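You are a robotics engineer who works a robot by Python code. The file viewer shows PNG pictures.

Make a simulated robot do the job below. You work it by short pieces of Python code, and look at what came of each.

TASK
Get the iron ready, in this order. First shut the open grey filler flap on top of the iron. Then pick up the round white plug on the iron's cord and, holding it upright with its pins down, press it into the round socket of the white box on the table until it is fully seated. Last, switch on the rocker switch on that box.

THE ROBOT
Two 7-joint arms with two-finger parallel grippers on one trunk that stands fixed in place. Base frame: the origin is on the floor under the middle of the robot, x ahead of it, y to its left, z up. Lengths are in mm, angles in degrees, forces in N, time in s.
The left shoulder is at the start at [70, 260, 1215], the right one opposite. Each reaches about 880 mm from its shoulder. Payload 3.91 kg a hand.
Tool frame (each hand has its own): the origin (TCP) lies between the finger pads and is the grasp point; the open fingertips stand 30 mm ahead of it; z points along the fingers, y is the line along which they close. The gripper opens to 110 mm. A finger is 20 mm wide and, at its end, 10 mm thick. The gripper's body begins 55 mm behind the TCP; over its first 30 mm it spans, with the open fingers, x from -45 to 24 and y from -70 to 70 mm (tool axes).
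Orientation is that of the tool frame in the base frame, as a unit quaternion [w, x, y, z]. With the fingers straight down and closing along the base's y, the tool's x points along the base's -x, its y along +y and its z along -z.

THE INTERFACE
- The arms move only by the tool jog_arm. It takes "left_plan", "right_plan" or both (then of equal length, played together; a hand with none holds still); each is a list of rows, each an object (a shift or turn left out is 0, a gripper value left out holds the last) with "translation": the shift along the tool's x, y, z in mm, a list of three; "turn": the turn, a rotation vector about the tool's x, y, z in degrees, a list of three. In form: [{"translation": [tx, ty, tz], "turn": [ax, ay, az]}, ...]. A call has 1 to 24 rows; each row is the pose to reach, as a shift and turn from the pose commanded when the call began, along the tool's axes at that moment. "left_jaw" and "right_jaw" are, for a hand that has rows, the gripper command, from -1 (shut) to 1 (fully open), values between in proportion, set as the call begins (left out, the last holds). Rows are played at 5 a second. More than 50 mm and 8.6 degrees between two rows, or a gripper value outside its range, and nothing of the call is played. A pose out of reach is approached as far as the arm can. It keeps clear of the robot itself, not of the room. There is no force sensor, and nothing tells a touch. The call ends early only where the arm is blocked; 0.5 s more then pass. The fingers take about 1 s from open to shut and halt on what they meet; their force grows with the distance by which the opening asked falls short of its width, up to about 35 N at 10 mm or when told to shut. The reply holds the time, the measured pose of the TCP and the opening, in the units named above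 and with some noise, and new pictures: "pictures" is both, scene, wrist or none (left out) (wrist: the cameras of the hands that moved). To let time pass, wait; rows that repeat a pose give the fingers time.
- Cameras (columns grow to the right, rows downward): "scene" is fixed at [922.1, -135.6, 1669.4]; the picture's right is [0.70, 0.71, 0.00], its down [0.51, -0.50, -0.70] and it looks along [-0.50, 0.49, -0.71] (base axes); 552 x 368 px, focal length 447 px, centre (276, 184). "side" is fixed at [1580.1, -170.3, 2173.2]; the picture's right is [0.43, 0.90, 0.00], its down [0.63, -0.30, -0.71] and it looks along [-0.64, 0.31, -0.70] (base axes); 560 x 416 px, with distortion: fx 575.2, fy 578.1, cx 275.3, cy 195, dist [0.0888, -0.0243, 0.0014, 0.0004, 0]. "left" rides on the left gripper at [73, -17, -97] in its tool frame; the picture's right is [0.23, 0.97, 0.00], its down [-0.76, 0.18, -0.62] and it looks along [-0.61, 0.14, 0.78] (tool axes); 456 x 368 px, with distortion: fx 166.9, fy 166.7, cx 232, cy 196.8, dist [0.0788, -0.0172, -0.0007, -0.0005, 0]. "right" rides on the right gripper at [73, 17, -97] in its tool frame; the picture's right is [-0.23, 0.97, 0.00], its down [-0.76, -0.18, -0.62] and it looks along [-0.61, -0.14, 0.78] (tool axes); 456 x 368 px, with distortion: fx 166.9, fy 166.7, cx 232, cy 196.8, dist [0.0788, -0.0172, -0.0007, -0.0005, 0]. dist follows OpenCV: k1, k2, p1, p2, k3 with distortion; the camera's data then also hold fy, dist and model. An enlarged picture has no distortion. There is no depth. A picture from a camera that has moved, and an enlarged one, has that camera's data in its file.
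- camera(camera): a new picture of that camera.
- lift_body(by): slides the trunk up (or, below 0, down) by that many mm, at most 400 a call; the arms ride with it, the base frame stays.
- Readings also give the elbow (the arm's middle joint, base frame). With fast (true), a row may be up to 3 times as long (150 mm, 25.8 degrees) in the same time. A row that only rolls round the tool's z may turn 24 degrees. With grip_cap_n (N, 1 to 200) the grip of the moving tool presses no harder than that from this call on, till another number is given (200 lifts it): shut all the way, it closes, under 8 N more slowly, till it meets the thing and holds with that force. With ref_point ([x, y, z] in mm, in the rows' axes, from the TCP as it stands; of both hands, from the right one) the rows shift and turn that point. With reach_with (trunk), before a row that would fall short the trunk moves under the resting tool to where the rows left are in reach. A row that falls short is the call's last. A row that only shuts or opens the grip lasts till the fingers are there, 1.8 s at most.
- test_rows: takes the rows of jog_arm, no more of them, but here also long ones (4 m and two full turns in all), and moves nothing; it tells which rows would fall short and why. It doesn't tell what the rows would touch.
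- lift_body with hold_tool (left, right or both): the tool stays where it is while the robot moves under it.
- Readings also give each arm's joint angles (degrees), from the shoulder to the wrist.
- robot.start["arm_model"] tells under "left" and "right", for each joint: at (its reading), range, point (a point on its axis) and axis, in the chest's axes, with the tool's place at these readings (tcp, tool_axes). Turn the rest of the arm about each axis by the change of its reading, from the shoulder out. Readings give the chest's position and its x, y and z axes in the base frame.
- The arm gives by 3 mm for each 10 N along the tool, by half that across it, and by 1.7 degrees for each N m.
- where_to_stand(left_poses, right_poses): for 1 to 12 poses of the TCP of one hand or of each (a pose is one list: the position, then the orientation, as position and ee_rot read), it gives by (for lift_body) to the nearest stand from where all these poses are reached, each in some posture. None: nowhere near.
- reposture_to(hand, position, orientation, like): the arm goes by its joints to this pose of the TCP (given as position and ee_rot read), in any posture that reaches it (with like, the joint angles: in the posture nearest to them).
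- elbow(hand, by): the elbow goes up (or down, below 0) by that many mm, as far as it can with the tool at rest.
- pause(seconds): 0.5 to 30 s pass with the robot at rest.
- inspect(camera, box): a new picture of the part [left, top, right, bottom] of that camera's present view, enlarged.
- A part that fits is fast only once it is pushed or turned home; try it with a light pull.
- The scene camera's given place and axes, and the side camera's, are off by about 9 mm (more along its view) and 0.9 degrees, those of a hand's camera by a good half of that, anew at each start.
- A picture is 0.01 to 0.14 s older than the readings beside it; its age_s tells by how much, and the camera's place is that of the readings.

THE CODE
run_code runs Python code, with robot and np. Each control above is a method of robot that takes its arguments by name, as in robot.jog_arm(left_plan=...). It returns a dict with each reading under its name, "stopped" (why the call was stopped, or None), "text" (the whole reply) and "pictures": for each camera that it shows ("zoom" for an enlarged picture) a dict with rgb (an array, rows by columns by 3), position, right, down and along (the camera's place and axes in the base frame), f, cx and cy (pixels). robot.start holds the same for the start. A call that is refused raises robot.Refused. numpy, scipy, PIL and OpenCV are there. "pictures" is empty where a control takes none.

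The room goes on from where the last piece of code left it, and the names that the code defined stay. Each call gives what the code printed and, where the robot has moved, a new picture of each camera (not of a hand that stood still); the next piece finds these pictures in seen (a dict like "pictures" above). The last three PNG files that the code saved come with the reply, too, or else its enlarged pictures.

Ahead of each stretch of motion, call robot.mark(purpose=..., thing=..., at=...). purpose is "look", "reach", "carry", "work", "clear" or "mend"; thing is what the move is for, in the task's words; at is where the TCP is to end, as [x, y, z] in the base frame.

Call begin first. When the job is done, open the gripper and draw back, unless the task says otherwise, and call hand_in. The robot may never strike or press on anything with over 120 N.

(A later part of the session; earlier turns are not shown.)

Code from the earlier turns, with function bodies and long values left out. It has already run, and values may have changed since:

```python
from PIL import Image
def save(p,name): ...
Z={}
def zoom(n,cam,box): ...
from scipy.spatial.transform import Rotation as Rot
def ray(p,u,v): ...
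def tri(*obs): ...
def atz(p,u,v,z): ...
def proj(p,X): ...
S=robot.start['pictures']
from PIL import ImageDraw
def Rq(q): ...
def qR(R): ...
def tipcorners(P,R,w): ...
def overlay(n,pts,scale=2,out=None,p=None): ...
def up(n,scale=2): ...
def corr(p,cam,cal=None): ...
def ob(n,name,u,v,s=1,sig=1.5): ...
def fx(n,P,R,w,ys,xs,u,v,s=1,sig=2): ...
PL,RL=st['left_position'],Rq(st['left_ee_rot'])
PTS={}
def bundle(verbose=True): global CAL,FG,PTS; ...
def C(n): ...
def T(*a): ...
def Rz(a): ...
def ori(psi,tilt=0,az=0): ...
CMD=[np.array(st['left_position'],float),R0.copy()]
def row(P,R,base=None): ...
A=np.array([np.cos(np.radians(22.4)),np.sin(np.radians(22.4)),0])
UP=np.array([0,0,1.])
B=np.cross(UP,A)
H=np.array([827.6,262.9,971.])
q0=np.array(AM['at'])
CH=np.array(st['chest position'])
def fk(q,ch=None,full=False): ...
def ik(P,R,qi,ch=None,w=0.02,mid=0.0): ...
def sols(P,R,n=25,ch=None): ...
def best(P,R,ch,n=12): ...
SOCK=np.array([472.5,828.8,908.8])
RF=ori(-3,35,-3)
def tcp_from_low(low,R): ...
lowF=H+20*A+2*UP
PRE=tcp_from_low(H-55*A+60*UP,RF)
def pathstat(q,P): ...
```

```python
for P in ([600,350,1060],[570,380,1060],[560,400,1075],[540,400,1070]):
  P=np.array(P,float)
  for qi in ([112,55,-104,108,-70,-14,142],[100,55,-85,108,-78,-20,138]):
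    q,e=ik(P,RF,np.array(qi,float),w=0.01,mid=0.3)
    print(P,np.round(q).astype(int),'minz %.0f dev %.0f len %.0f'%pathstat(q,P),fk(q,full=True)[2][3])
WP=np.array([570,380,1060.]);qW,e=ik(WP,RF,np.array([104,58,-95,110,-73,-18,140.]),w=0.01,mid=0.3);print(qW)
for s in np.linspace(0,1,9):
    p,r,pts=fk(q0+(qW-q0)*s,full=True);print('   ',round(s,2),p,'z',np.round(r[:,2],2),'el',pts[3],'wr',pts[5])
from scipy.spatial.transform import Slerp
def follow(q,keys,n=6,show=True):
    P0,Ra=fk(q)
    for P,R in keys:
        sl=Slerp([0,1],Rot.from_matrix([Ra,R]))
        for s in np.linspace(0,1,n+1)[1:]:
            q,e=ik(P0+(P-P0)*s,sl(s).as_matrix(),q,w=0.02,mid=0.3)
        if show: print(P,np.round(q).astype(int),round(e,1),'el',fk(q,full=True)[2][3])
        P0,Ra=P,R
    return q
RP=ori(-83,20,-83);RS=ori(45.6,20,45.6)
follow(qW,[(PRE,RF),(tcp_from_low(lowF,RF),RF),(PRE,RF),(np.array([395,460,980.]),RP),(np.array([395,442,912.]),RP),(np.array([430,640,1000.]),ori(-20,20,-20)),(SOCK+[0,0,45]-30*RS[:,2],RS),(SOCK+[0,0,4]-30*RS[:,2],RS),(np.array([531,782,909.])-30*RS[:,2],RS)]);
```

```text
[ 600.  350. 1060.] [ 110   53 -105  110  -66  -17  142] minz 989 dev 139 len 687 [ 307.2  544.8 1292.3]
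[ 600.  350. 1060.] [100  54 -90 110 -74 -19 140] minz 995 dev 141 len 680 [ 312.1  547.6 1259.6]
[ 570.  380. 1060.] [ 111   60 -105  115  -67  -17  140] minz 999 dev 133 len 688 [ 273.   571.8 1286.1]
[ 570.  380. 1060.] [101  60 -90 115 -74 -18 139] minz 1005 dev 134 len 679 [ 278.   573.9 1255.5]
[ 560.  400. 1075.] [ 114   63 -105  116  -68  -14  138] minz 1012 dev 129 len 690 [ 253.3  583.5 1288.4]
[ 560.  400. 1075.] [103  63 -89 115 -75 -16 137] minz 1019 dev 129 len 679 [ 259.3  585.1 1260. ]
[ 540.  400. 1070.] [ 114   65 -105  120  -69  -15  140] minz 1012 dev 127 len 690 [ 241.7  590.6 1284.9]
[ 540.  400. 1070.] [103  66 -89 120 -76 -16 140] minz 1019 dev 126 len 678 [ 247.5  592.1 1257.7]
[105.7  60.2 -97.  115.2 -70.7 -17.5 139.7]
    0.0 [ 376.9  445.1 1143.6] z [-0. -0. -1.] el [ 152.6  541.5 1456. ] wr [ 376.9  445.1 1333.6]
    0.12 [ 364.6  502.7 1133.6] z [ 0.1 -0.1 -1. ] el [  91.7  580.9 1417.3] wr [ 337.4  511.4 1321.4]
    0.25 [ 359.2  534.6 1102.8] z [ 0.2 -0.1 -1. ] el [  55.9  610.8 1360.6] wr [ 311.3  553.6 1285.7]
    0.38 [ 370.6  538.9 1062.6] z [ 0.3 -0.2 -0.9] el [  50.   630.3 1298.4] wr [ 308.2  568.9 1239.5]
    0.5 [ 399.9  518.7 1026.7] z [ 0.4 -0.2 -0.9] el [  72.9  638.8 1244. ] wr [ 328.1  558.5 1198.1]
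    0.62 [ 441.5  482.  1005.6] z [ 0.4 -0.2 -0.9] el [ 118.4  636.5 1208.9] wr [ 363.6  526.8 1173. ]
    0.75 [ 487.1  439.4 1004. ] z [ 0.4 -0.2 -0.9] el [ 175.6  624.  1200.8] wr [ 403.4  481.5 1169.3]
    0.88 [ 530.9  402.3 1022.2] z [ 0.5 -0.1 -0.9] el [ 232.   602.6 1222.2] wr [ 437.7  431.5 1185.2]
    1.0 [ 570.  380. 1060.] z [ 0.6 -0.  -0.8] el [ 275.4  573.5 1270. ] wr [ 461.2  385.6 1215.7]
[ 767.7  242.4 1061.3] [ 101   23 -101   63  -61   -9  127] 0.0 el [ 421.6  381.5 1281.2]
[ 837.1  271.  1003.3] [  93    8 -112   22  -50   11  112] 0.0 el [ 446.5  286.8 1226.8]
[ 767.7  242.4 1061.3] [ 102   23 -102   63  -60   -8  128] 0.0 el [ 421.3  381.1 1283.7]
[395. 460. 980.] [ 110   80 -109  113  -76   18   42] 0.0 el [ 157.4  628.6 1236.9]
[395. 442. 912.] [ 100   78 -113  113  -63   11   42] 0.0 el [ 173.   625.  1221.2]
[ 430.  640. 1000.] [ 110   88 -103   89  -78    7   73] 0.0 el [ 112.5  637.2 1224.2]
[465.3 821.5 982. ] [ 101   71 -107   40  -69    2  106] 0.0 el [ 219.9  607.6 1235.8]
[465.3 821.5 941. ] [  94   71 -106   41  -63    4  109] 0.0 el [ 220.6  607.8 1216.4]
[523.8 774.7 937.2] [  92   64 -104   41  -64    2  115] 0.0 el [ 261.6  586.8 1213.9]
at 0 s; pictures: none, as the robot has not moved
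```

```python
RF=ori(-3,38,-3)
WP=np.array([560,392,1062.]);qW,e=ik(WP,RF,np.array([105,62,-96,116,-71,-18,140.]),w=0.01,mid=0.3);print(qW,e,pathstat(qW,WP))
def rep(r):
    global LAST
    LAST=r
    R=Rq(r['left_ee_rot']);dR=np.degrees(Rot.from_matrix(R@CMD[1].T).as_rotvec())
    print('t',r['t'],'stopped',r['stopped'],'pos',r['left_position'],'err',np.array(r['left_position'])-CMD[0],'roterr',dR,'w',r['left_grip_width'],'\n q',r['left_joint angles'],'el',r['left_elbow'],'chest',r['chest position'])
robot.mark(purpose='reach',thing='grey filler flap of the iron',at=[float(x) for x in tcp_from_low(H-22*A+11*UP,RF)])
r=robot.reposture_to(hand='left',position=[float(x) for x in WP],orientation=qR(RF),like=[float(x) for x in qW])
CMD=[WP.copy(),RF.copy()];rep(r);print(r['text'])
```

```text
[105.9  64.  -97.3 118.5 -68.4 -20.  138.4] 0.0004432103860054819 (np.float64(1008.8053589064788), np.float64(130.74371938108672), np.float64(679.7121871313541))
t 4.4 stopped None pos [559.8, 391.8, 1062.3] err [-0.2 -0.2  0.3] roterr [-0.   0.  -0.2] w 110.0 
 q [104.6, 64.4, -94.8, 118.8, -69.9, -19.7, 138.3] el [255.3, 588.0, 1256.9] chest [0.7, 0.1, 1213.2]
t: 4.4
left_position: [559.8, 391.8, 1062.3]
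left_ee_rot: [0.325, 0.026, 0.945, -0.009]
left_grip_width: 110.0
left_joint angles: [104.6, 64.4, -94.8, 118.8, -69.9, -19.7, 138.3]
left_elbow: [255.3, 588.0, 1256.9]
right_position: [385.8, 1.0, 1236.0]
right_ee_rot: [0.0, -0.001, 1.0, 0.0]
right_grip_width: 110.1
right_joint angles: [143.1, 2.3, -100.9, 103.0, -66.4, 49.4, -163.8]
right_elbow: [302.9, -243.3, 1513.6]
trunk travel left (down, up): [-725.0, 215.0]
chest position: [0.7, 0.1, 1213.2]
chest axes: [[1.0, 0.0, -0.0001], [0.0, 1.0, 0.0001], [0.0001, -0.0001, 1.0]]
at 4 s; pictures: scene, left, side
```

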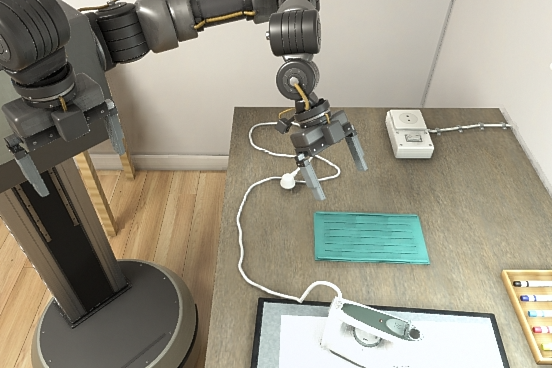

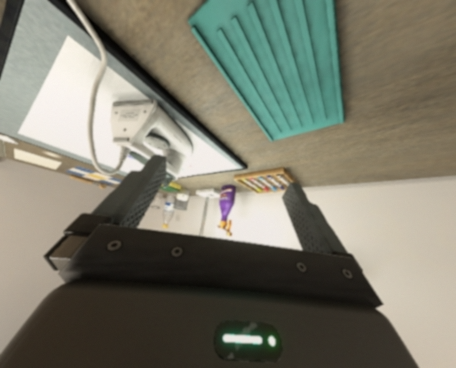

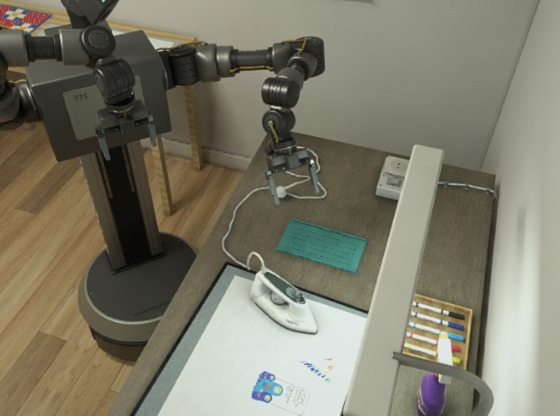

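```python
P1,R1=np.array(LAST['left_position']),Rq(LAST['left_ee_rot'])
def ov(n,pts,scale=2):
    p=C(n)
    im=Image.fromarray(p['rgb'].astype(np.uint8));im=im.resize((im.width*scale,im.height*scale),Image.LANCZOS);d=ImageDraw.Draw(im)
    for i,X in enumerate(pts):
        u,v=proj(p,X)*scale
        d.ellipse([u-1.5,v-1.5,u+1.5,v+1.5],fill=(255,0,0));d.text((u+4,v),str(i),fill=(255,255,0))
    im.save(n+'.png')
def inner(P,R,w): return [np.array(P)+R@np.array([x*FG[0],s*(w/2+FG[2]),FG[1]]) for s in(-1,1) for x in(-1,1)]
zoom('w1_scene','scene',[295,148,379,204]);zoom('w1_side','side',[264,168,330,214]);zoom('w1_left','left',[175,0,355,147])
ov('w1_scene',inner(P1,R1,110));ov('w1_side',inner(P1,R1,110));ov('w1_left',[PTS['mat%d'%i] for i in range(4)])
```

```text
w1_scene (368, 552, 3) {'f': 2939.7, 'cx': -124.9, 'cy': 236.6}
w1_side (414, 560, 3) {'f': 4881.3, 'cx': 95.8, 'cy': 240.4}
w1_left (373, 456, 3) {'f': 436.3, 'cx': 146.7, 'cy': 482.7}
at 4 s; pictures: w1_scene.png, w1_side.png, w1_left.png
```

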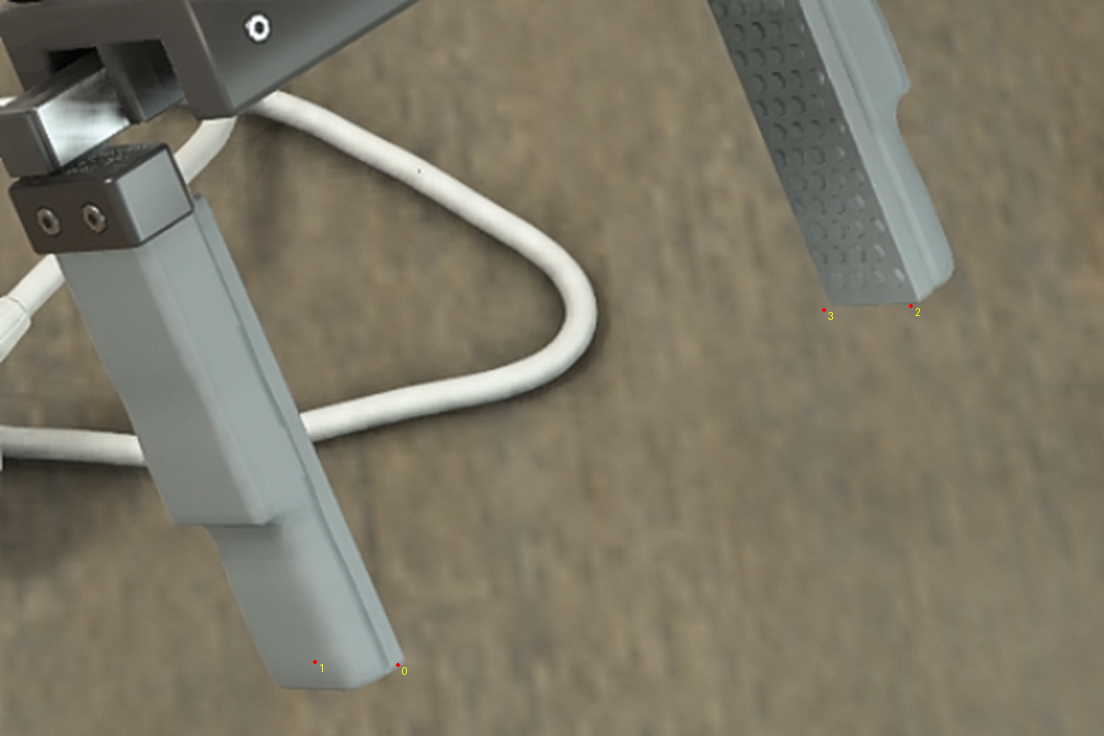

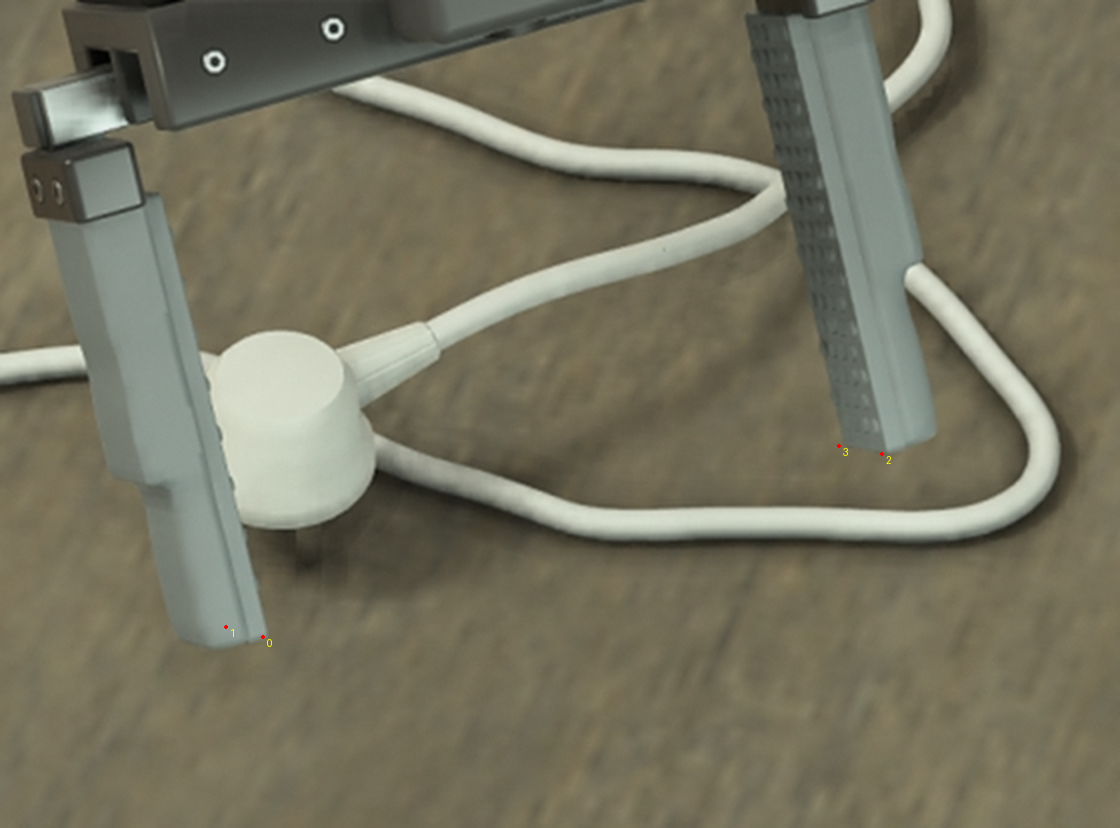

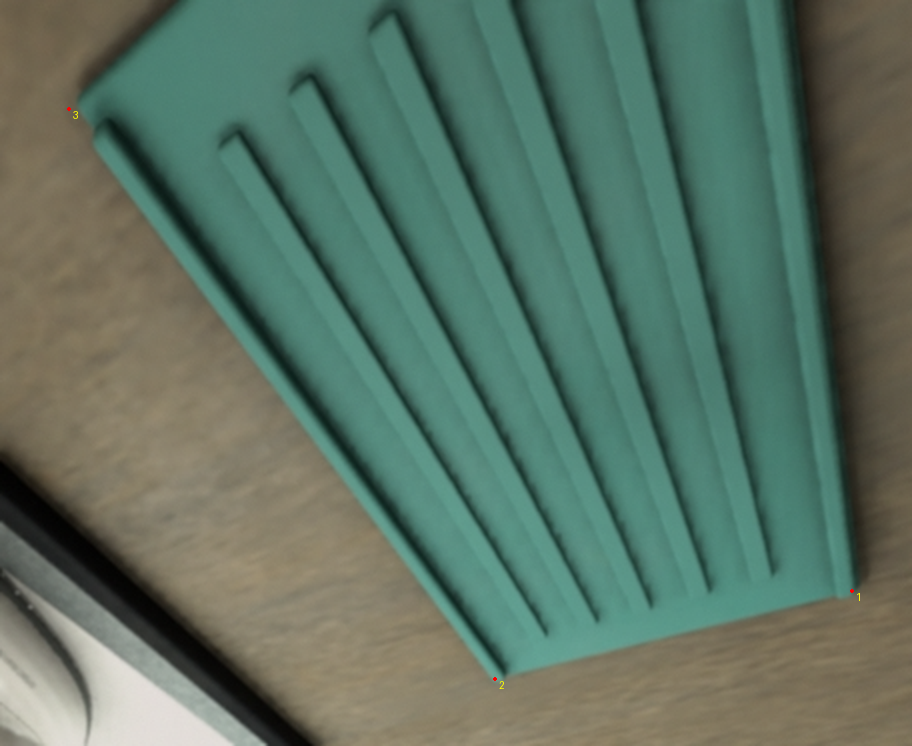

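```python
for (ys,xs),(u,v) in zip([(-1,-1),(1,-1),(1,1)],[(404,662),(919,302),(831,305)]): fx('w1_scene',P1,R1,110,ys,xs,u,v,2,3)
for (ys,xs),(u,v) in zip([(-1,-1),(1,-1),(1,1)],[(266,636),(887,452),(842,444)]): fx('w1_side',P1,R1,110,ys,xs,u,v,2,3)
ob('w1_left','mat3',76,106,2,2);ob('w1_left','mat2',500,679,2,2);ob('w1_left','mat1',857,590,2,2)
bundle()
from scipy.interpolate import PchipInterpolator
def path(keys,n,ease=(True,True),ts=None):
    """keys: list of (P,R) after the current command; returns n poses on a smooth curve"""
    ks=[(CMD[0],CMD[1])]+[(np.array(p,float),r) for p,r in keys]
    ang=[np.degrees(Rot.from_matrix(a[1].T@b[1]).magnitude()) for a,b in zip(ks,ks[1:])]
    d=[max(np.linalg.norm(a[0]-b[0]),g*5,1e-3) for a,b,g in zip(ks,ks[1:],ang)]
    t=np.concatenate([[0],np.cumsum(d)])/sum(d) if ts is None else np.array([0]+list(ts),float)
    f=PchipInterpolator(t,np.array([k[0] for k in ks]));sl=Slerp(t,Rot.from_matrix([k[1] for k in ks]))
    v=np.ones(n)
    if ease[0] and n>3: v[0]=.45;v[1]=.85
    if ease[1] and n>3: v[-1]=.25;v[-2]=.55;v[-3]=min(v[-3],.85)
    s=np.clip(np.cumsum(v)/v.sum(),0,1)
    return [(f(x),sl(x).as_matrix()) for x in s]
def steps(ps):
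    k=[tuple(CMD)]+ps
    return max(np.linalg.norm(a[0]-b[0]) for a,b in zip(k,k[1:])),max(np.degrees(Rot.from_matrix(a[1].T@b[1]).magnitude()) for a,b in zip(k,k[1:]))
def test(ps):
    print('steps',steps(ps),'|',robot.test_rows(left_plan=[row(*p) for p in ps])['text'])
def go(ps,**kw):
    global CMD
    r=robot.jog_arm(left_plan=[row(*p) for p in ps],**kw)
    CMD=[np.array(ps[-1][0],float),ps[-1][1]];rep(r);return r
H=PTS['fill']-14*A;H[2]=PTS['fill'][2]+2.3;print('H',H)
def FL(a,z,b=0.5): return (tcp_from_low(H+a*A+z*UP+b*B,RF),RF)
ps=path([FL(-75,48,28),FL(-35,12)],11)
test(ps+[FL(-5,10),FL(6,9),FL(14,7),FL(18,-1)])
```

```text
rms 0.4565239682303902 max 2.1886074271908815 fg [ 9.7 30.2  0.8]
scene [ 1.06  3.11 10.18 -0.13  0.26  0.09]
side [ 3.11  1.44 -0.87  0.33  0.44  0.19]
left [ 3.43 -4.07 -9.63  0.12  0.58  0.21]
right [ 2.42 -0.3  -1.56  0.11  0.26 -0.17]
I [530.3 782.3 907.5] +- [1.  1.4 1.5]
O [517.3 768.6 904.3] +- [1.  1.3 1.5]
fill [839.7 268.1 967.4] +- [1.  1.1 2. ]
hingeN [832.6 251.  969.5] +- [1.3 1.5 2.8]
holeF [464.9 835.9 907.5] +- [1.1 1.5 1.5]
holeN [478.5 822.5 907.5] +- [1.1 1.5 1.5]
led [787.9 247.  969.2] +- [1.1 1.  2. ]
mat0 [492.9 419.1 861. ] +- [1.  0.9 1.1]
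mat1 [671.9 586.1 861. ] +- [0.9 1.  1.1]
mat2 [763.1 488.6 861. ] +- [0.9 1.  1.1]
mat3 [584.6 321.7 860.9] +- [0.8 0.7 1. ]
plugtop [394.4 431.8 900.8] +- [0.7 0.6 1.1]
relief [389.8 466.6 892.5] +- [1.1 1.1 1.7]
sc1 [481.5 765.4 898.4] +- [1.  1.3 1.4]
sc2 [517.  730.  898.4] +- [1.  1.2 1.4]
sc3 [535.5 819.3 898.4] +- [1.1 1.6 1.4]
sc4 [570.8 783.6 898.4] +- [1.1 1.5 1.4]
tab [825.9 261.9 997.1] +- [1.3 1.5 2.8]
H [826.8 262.8 969.7]
steps (np.float64(34.88315613237742), np.float64(4.487166448809262e-15)) | every row is in reach
at 4 s; pictures: scene, side
```

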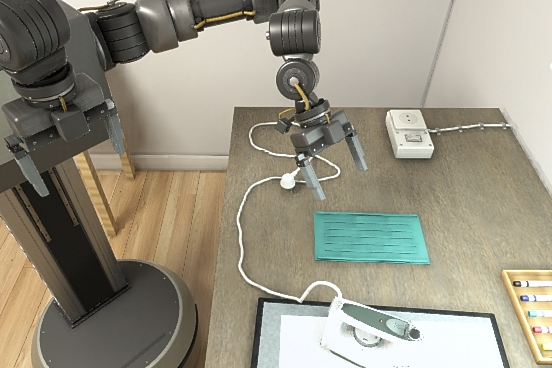

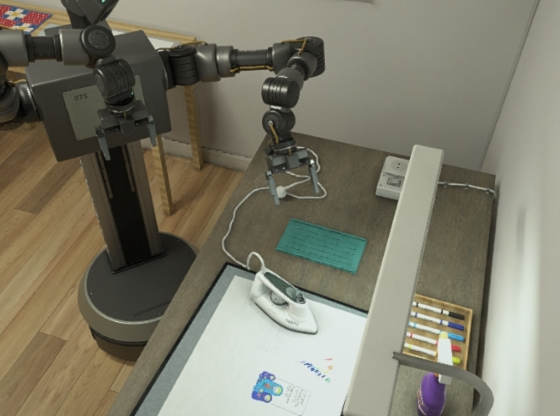

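```python
robot.mark(purpose='reach',thing='grey filler flap of the iron',at=[float(x) for x in ps[-1][0]])
r=go(ps,left_jaw=-1)
P2,R2=np.array(LAST['left_position']),Rq(LAST['left_ee_rot'])
def tipbox(P,R): return [np.array(P)+R@np.array([x*9.7,s*10,30.2]) for s in(-1,1) for x in(-1,1)]
zoom('w2_scene','scene',[362,290,434,345]);zoom('w2_side','side',[268,268,322,310]);zoom('w2_left','left',[170,110,290,208])
for n in('w2_scene','w2_side','w2_left'): ov(n,tipbox(P2,R2)+[PTS['led'],PTS['tab'],PTS['fill'],H])
```

```text
t 7.0 stopped None pos [782.3, 249.9, 1010.9] err [-1.4 -0.6 -0.6] roterr [-0.3 -0.1 -0.1] w 0.2 
 q [94.9, 24.9, -98.5, 62.6, -54.5, -14.5, 122.5] el [426.0, 390.0, 1236.1] chest [0.5, 0.1, 1212.1]
w2_scene (368, 552, 3) {'f': 2993.1, 'cx': -540.3, 'cy': -709.2}
w2_side (414, 560, 3) {'f': 5728.1, 'cx': 84.4, 'cy': -721.5}
w2_left (373, 456, 3) {'f': 640.6, 'cx': 235.2, 'cy': 328.1}
at 7 s; pictures: scene, left, side, w2_scene.png, w2_side.png, w2_left.png
```

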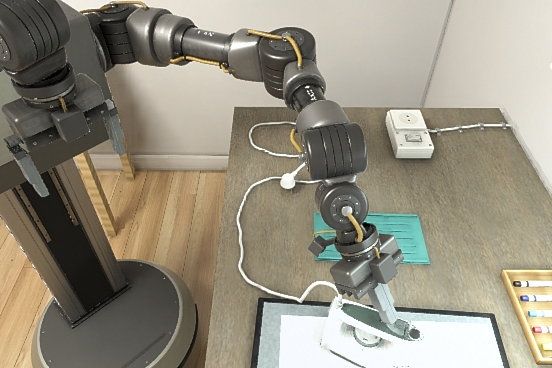

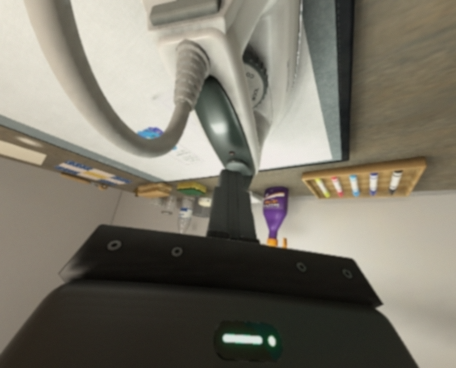

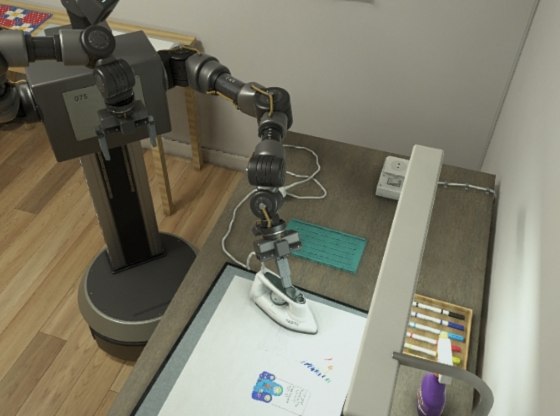

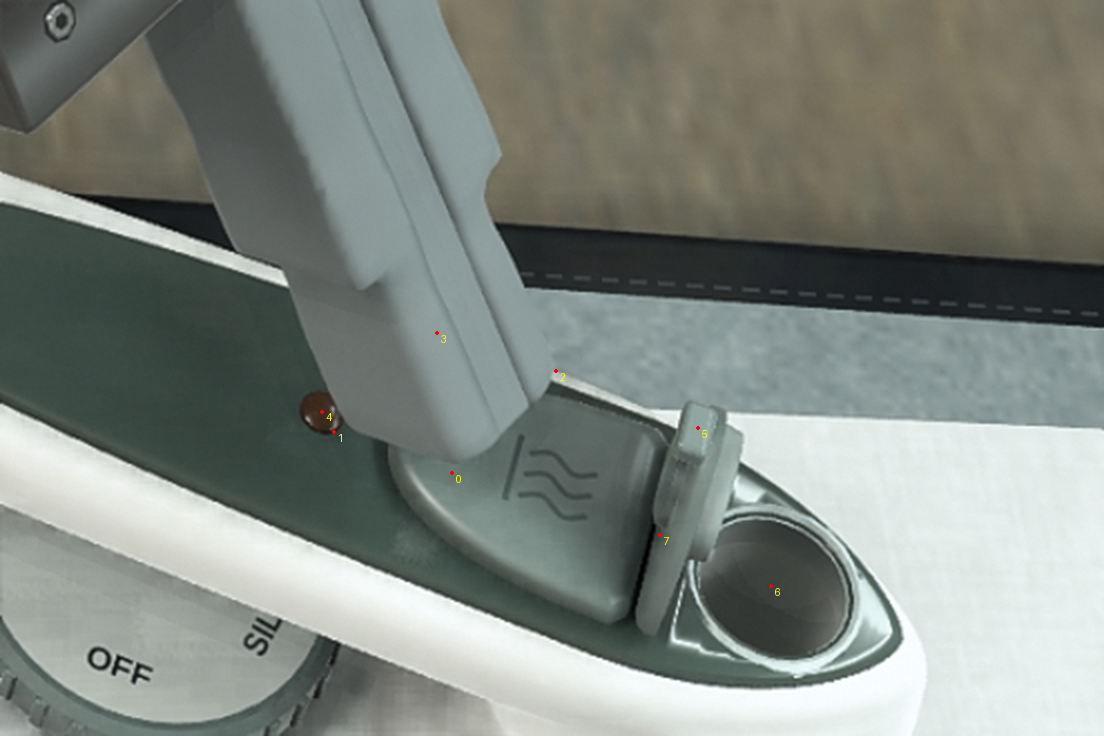

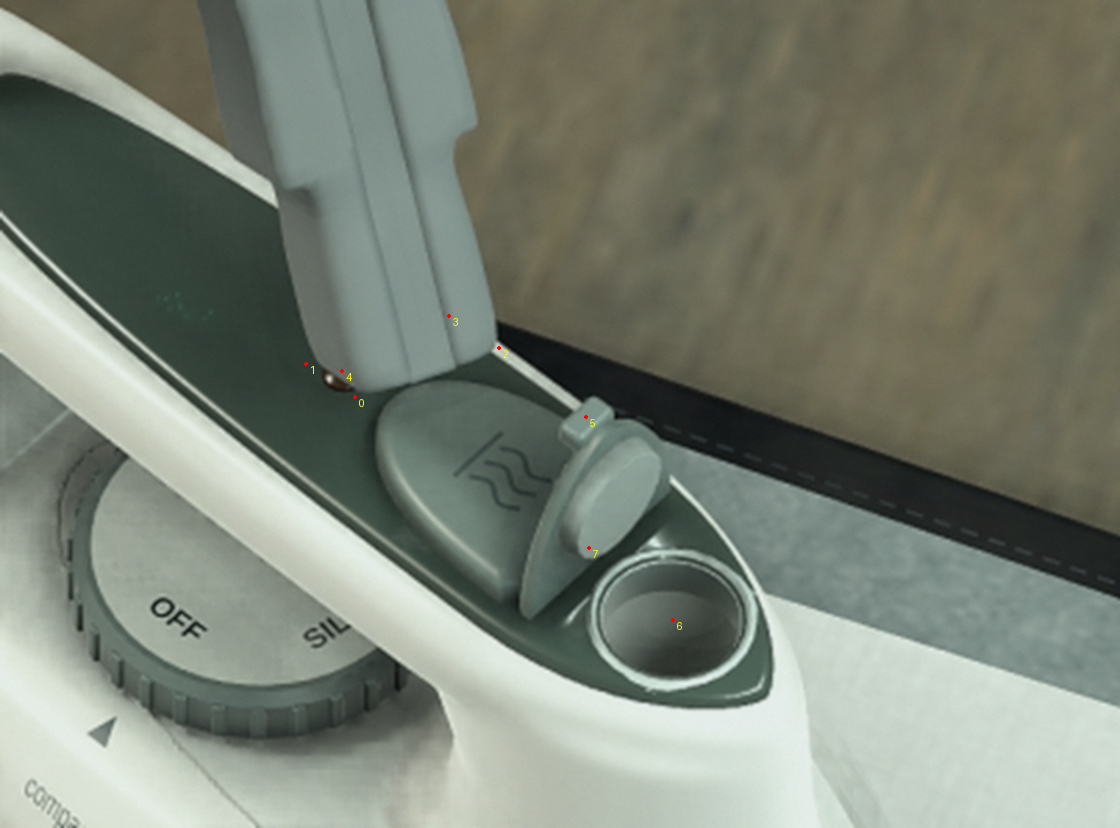

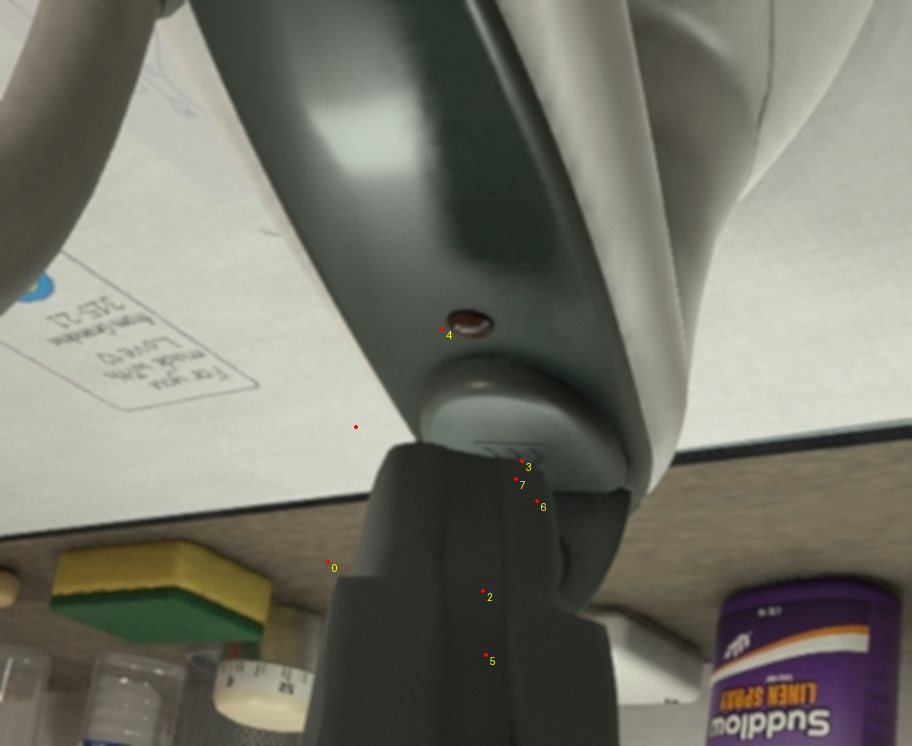

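```python
def camrel(p,P,R):
    M=np.array([p['right'],p['down'],p['along']]).T
    return R.T@(p['position']-P),R.T@M
np.set_printoptions(precision=3)
for n,P,R in[('tipA_left',np.array(PL),RL),('mat_left',np.array(PL),RL),('w1_left',P1,R1),('w2_left',P2,R2)]:
    t,M=camrel(Z[n],P,R);print(n,t,M.T.ravel())
print(seen['left']['position'],Z['w2_left']['position'])
for k in range(4):
    r=robot.camera(camera='left');p=r['pictures']['left'];print(p['position'],p['along'],p['right'],r.get('left_position'),r.get('left_ee_rot'))
np.set_printoptions(precision=1)
print(proj(corr(p,'left'),P2+R2@np.array([9.7,0,30.2])),proj(p,P2+R2@np.array([9.7,0,30.2])))
print(proj(corr(S['left'],'left'),np.array(PL)+RL@np.array([9.7,0,30.2])),[proj(corr(S['left'],'left'),x) for x in inner(PL,RL,110)])
im=Image.fromarray(p['rgb'].astype(np.uint8)).crop((170,110,290,208)).resize((912,746),Image.LANCZOS);im.save('a.png')
```

```text
tipA_left [ 71.3 -19.7 -96.1] [ 0.229  0.974  0.    -0.762  0.179 -0.622 -0.606  0.142  0.783]
mat_left [ 71.3 -19.7 -96.1] [ 0.229  0.974  0.    -0.762  0.179 -0.622 -0.606  0.142  0.783]
w1_left [ 73.151 -17.13  -95.365] [ 0.225  0.974 -0.001 -0.762  0.176 -0.623 -0.607  0.141  0.782]
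w2_left [ 72.704 -16.392 -98.524] [ 0.229  0.973 -0.001 -0.761  0.179 -0.623 -0.606  0.144  0.782]
[ 663.6  240.1 1043.7] [ 663.6  240.1 1043.7]
[ 663.6  240.1 1043.7] [ 0.966  0.09  -0.242] [-0.128  0.981 -0.145] None None
[ 663.6  240.1 1043.7] [ 0.966  0.09  -0.242] [-0.128  0.981 -0.145] None None
[ 663.6  240.1 1043.7] [ 0.966  0.09  -0.242] [-0.128  0.981 -0.145] None None
[ 663.6  240.1 1043.7] [ 0.966  0.09  -0.242] [-0.128  0.981 -0.145] None None
[228.  169.2] [233.7 162.1]
[232.1 170.2] [array([166.6, 176.1]), array([166.4, 156.2]), array([281.7, 197.8]), array([290.4, 181.9])]
at 7 s; pictures: a.png
```

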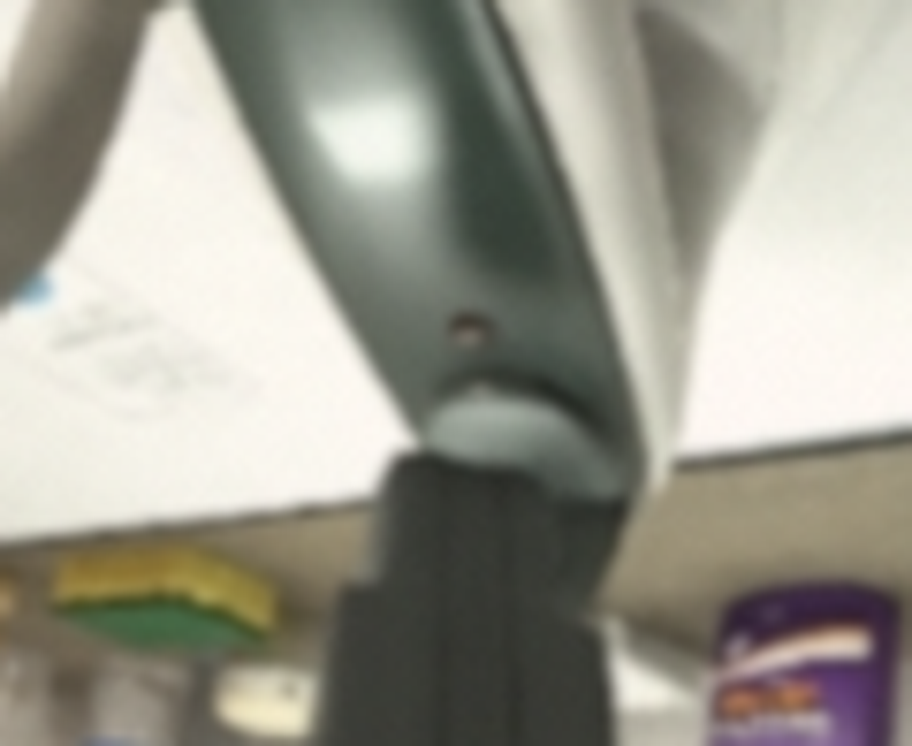

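```python
ps=[FL(a,z) for a,z in [(-29,11.3),(-21,10.5),(-13,10.2),(-5,10),(2,9.8),(8,9),(12.5,7.7),(16,5.8),(18,3.5),(19,1.2),(19.3,-0.5),(19.3,-1.5)]]
robot.mark(purpose='work',thing='grey filler flap of the iron',at=[float(x) for x in ps[-1][0]])
r=go(ps)
P3,R3=np.array(LAST['left_position']),Rq(LAST['left_ee_rot'])
zoom('w3_scene','scene',[384,308,444,352]);zoom('w3_side','side',[276,279,324,315]);zoom('w3_left','left',[190,130,280,204])
for n in('w3_scene','w3_side','w3_left'): up(n)
```

```text
t 9.7 stopped None pos [833.6, 271.6, 1001.8] err [-0.3  0.4  3.8] roterr [ 0.  -0.3  0.1] w 0.2 
 q [92.7, 16.0, -101.0, 36.8, -49.8, -3.2, 110.1] el [440.3, 336.2, 1223.7] chest [-1.2, 0.5, 1211.7]
w3_scene (368, 552, 3) {'f': 3741.4, 'cx': -878.2, 'cy': -1037.1}
w3_side (414, 560, 3) {'f': 6700.8, 'cx': -6.9, 'cy': -970.8}
w3_left (373, 456, 3) {'f': 848.7, 'cx': 212.9, 'cy': 335.6}
at 10 s; pictures: scene, left, side, w3_scene.png, w3_side.png, w3_left.png
```

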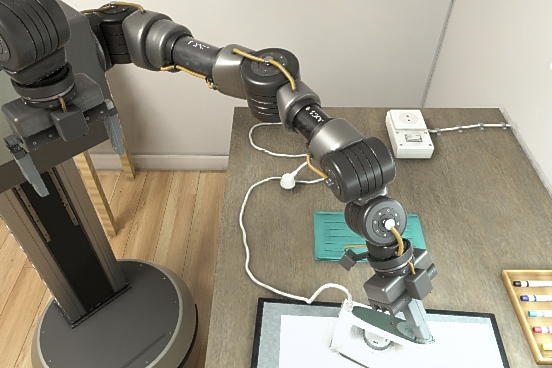

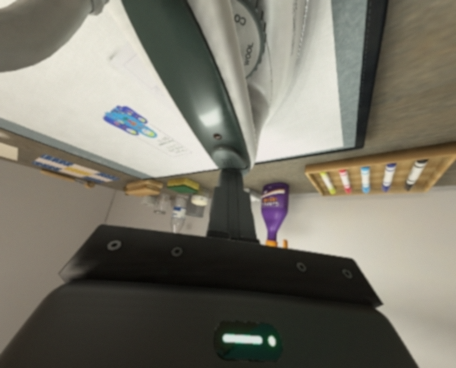

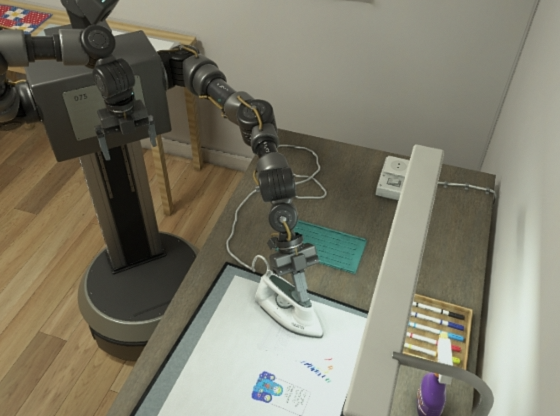

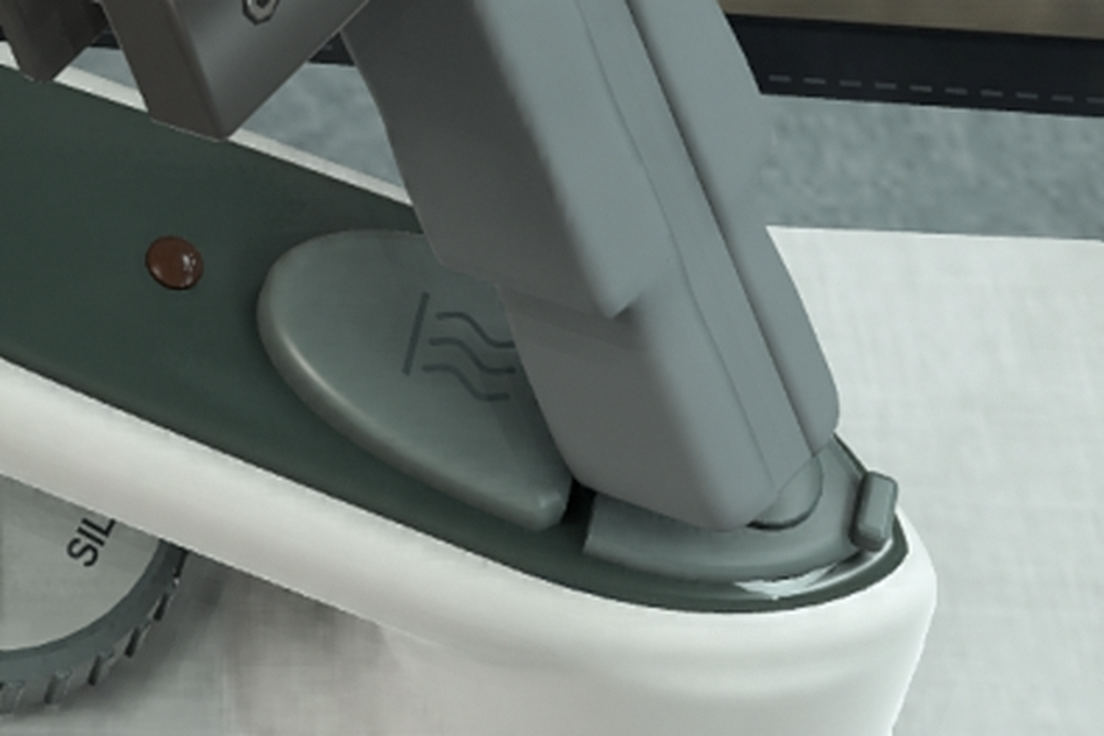

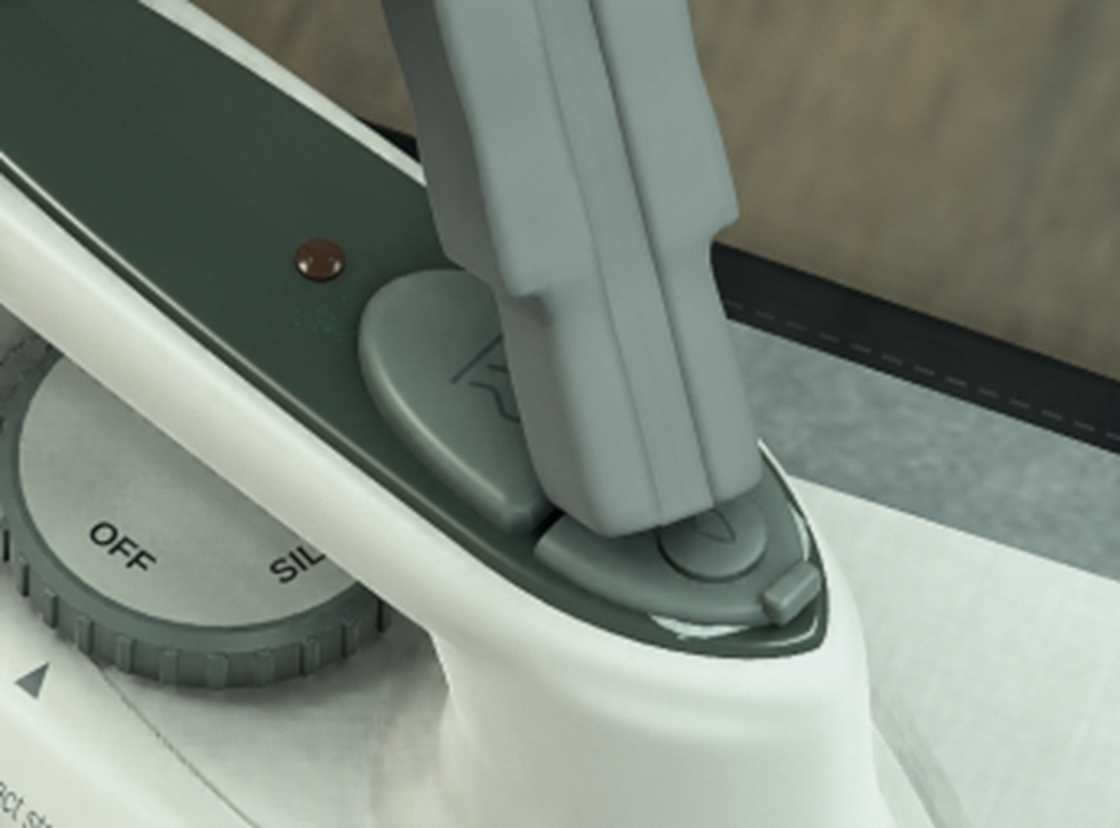

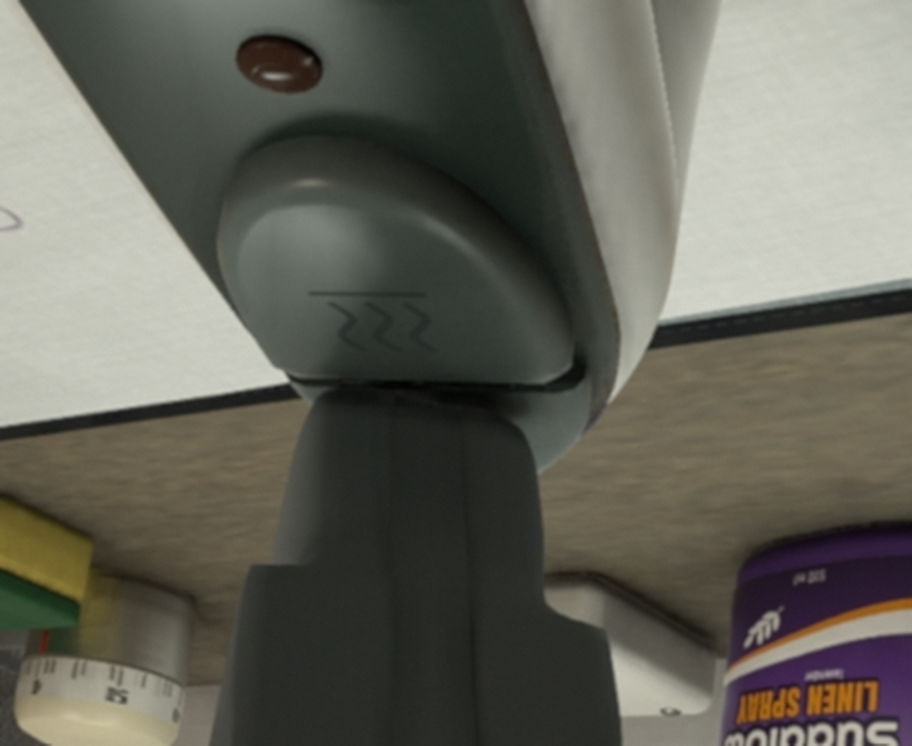

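```python
led=T(('w3_scene',174/2,263/2),('w3_side',320/2,259/2));print('led',led,led[0]-PTS['led'])
tab=T(('w3_scene',880/2,505/2),('w3_side',793/2,586/2));print('tab',tab)
hn=T(('w3_scene',586/2,548/2),('w3_side',537/2,547/2));print('hinge near',hn)
no=T(('w3_scene',906/2,550/2),('w3_side',825/2,647/2));print('nose',no)
print('axis',np.degrees(np.arctan2(*(tab[0]-led[0])[1::-1])))
low=P3+R3@np.array([10,0,30]);print('low edge',low,'from hinge',(low-hn[0])@A)
```

```text
led (array([803.2, 255.4, 968.7]), array([0., 0.])) [15.4  8.4 -0.6]
tab (array([866.4, 280.3, 973. ]), array([0.2, 0.2]))
hinge near (array([848.4, 258.6, 970.1]), array([0.2, 0.2]))
nose (array([870. , 282.8, 965.1]), array([0.3, 0.3]))
axis 21.52834279535495
low edge [844.3 271.1 972.1] from hinge 0.9842675392106168
at 10 s; pictures: none, as the robot has not moved
```

```python
print('before',T(('flap_scene2',112/2,173/2),('flap_side2',319/2,234/2)),T(('flap_scene2',80/2,295/2),('flap_side2',250/2,300/2)),T(('flap_scene',8,80),('flap_side2',78/2,142/2)))
print('now',T(('w3_scene',428/2,293/2),('w3_side',499/2,336/2)),T(('w3_scene',407/2,372/2),('w3_side',453/2,383/2)),led)
print('tab end open',T(('flap_scene2',456/2,158/2),('flap_side2',452/2,208/2)))
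print('nose before',T(('flap_scene2',860/2,570/2),('flap_side2',728/2,640/2)))
zoom('w3_scene2','scene',[411,328,441,348]);zoom('w3_side2','side',[296,297,316,312]);up('w3_scene2');up('w3_side2')
```

```text
before (array([807.8, 259.8, 972.8]), array([0., 0.])) (array([811.1, 251.7, 972.5]), array([0.1, 0.1])) (array([787.8, 247.3, 968.8]), array([0.1, 0.1]))
now (array([823.7, 267.2, 973.6]), array([0.5, 0.5])) (array([826.6, 259.8, 972.4]), array([0.2, 0.2])) (array([803.2, 255.4, 968.7]), array([0., 0.]))
tab end open (array([825.7, 262.3, 996.5]), array([0.2, 0.2]))
nose before (array([854.7, 274.3, 965.9]), array([0.3, 0.3]))
w3_scene2 (368, 552, 3) {'f': 7157.5, 'cx': -2124.0, 'cy': -2280.0}
w3_side2 (414, 560, 3) {'f': 8742.0, 'cx': -184.6, 'cy': -1442.1}
at 10 s; pictures: w3_scene2.png, w3_side2.png
```

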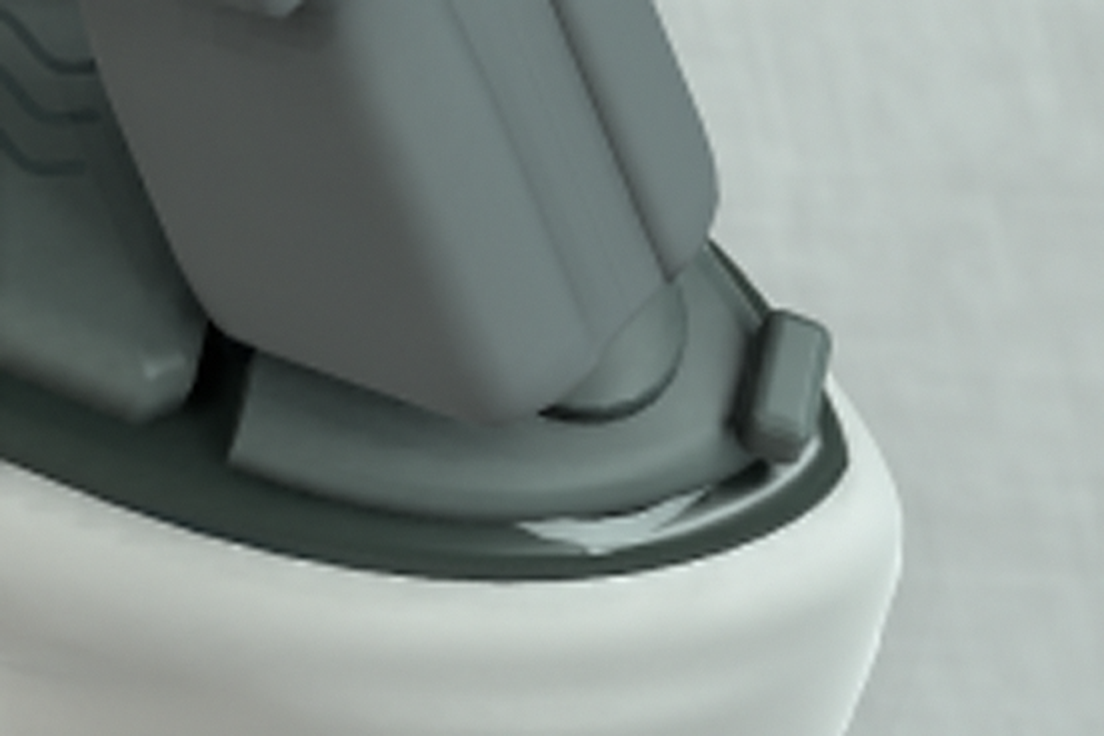

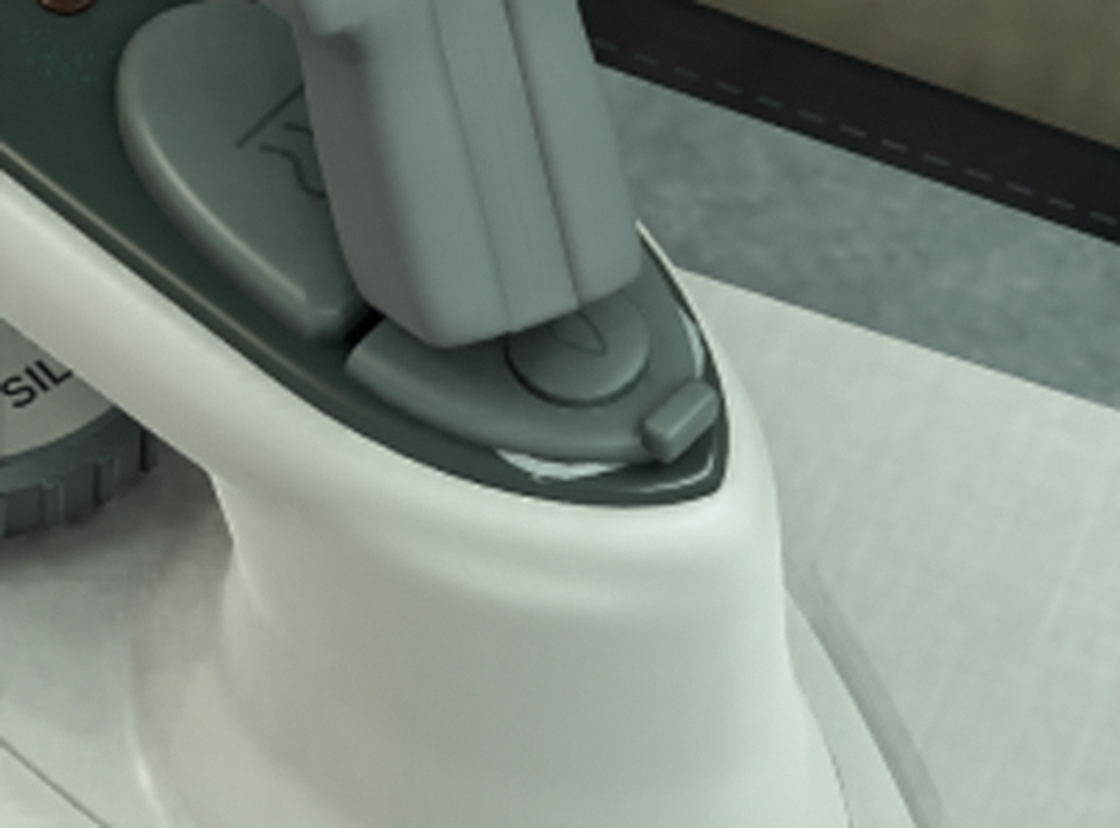

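```python
def curve3d(n1,c1,n2,c2,s=2):
    c2=np.array(c2,float)/s;t=np.arange(len(c2));f=PchipInterpolator(t,c2);tt=np.linspace(0,len(c2)-1,400)
    p1,p2=C(n1),C(n2)
    for u,v in c1:
        o=[tri((p1,u/s,v/s),(p2,*f(x))) for x in tt];k=np.argmin([x[1][0] for x in o]);X=o[k][0]
        print(X,round(o[k][1][0],2),'A',round((X-hn[0])@A,1))
curve3d('w3_scene2',[(228,460),(300,487),(400,511),(500,521),(600,519),(700,490)],'w3_side2',[(343,366),(400,405),(450,431),(500,450),(550,461),(600,464),(650,459)])
print('green edge')
curve3d('w3_scene2',[(100,498),(200,537),(300,563),(400,576),(500,580),(600,577),(700,560),(800,513)],'w3_side2',[(100,250),(200,326),(300,396),(400,455),(500,490),(600,505),(680,501),(722,490)])
print('ring before')
curve3d('flap_scene2',[(440,450),(460,520),(520,592),(600,630),(700,620),(760,560),(780,490)],'flap_side2',[(462,470),(450,520),(475,580),(530,618),(590,628),(650,610),(700,560),(711,510),(690,460)])
```

```text
[848.1 259.9 966.9] 0.08 A 0.2
[852.1 257.6 973.4] 0.09 A 3.0
[856.  261.7 970.3] 0.0 A 8.2
[859.7 265.9 968.4] 0.0 A 13.2
[863.2 269.3 968.9] 0.0 A 17.7
[865.9 274.2 968.9] 0.01 A 22.1
green edge
[848.1 236.  998.3] 0.0 A -8.9
[ 853.   235.1 1003.1] 0.0 A -4.7
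[853.8 257.1 967.9] 0.0 A 4.4
[857.4 261.7 965.1] 0.0 A 9.5
[861.  265.4 964.7] 0.01 A 14.2
[864.6 268.5 965.7] 0.01 A 18.7
[867.7 272.4 966.5] 0.01 A 23.1
[869.9 278.3 966.2] 0.01 A 27.4
ring before
[827.3 283.4 929.6] 0.02 A -10.1
[831.8 276.  937.1] 0.0 A -8.7
[840.9 256.8 968.9] 0.01 A -7.7
[845.4 259.8 966. ] 0.0 A -2.3
[849.4 264.4 966.6] 0.01 A 3.2
[849.9 270.2 967. ] 0.02 A 5.8
[848.4 274.5 967.8] 0.01 A 6.0
at 10 s; pictures: none, as the robot has not moved
```

```python
ps=[FL(a,z,b) for a,z,b in [(19.3,4,.5),(22,9,1),(29,11,1.6),(35,9.5,2.1),(37,6,2.3),(37,2.5,2.3),(37,0,2.3),(37,-1.5,2.3)]]
test(ps)
robot.mark(purpose='work',thing='grey filler flap of the iron',at=[float(x) for x in ps[-1][0]])
r=go(ps)
zoom('w4_scene2','scene',[411,328,441,348]);zoom('w4_side2','side',[296,297,316,312]);up('w4_scene2');up('w4_side2')
```

```text
steps (np.float64(7.304792947099832), np.float64(0.0)) | every row is in reach
t 11.8 stopped None pos [850.3, 278.7, 1000.8] err [ 0.8 -0.9  2.8] roterr [ 0.2 -0.1  0. ] w 0.2 
 q [92.3, 8.7, -109.4, 20.2, -47.4, 9.2, 108.4] el [451.2, 286.8, 1213.9] chest [-0.2, 0.2, 1210.7]
w4_scene2 (368, 552, 3) {'f': 7157.5, 'cx': -2124.0, 'cy': -2280.0}
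w4_side2 (414, 560, 3) {'f': 8742.0, 'cx': -184.6, 'cy': -1442.1}
at 12 s; pictures: scene, left, side, w4_scene2.png, w4_side2.png
```

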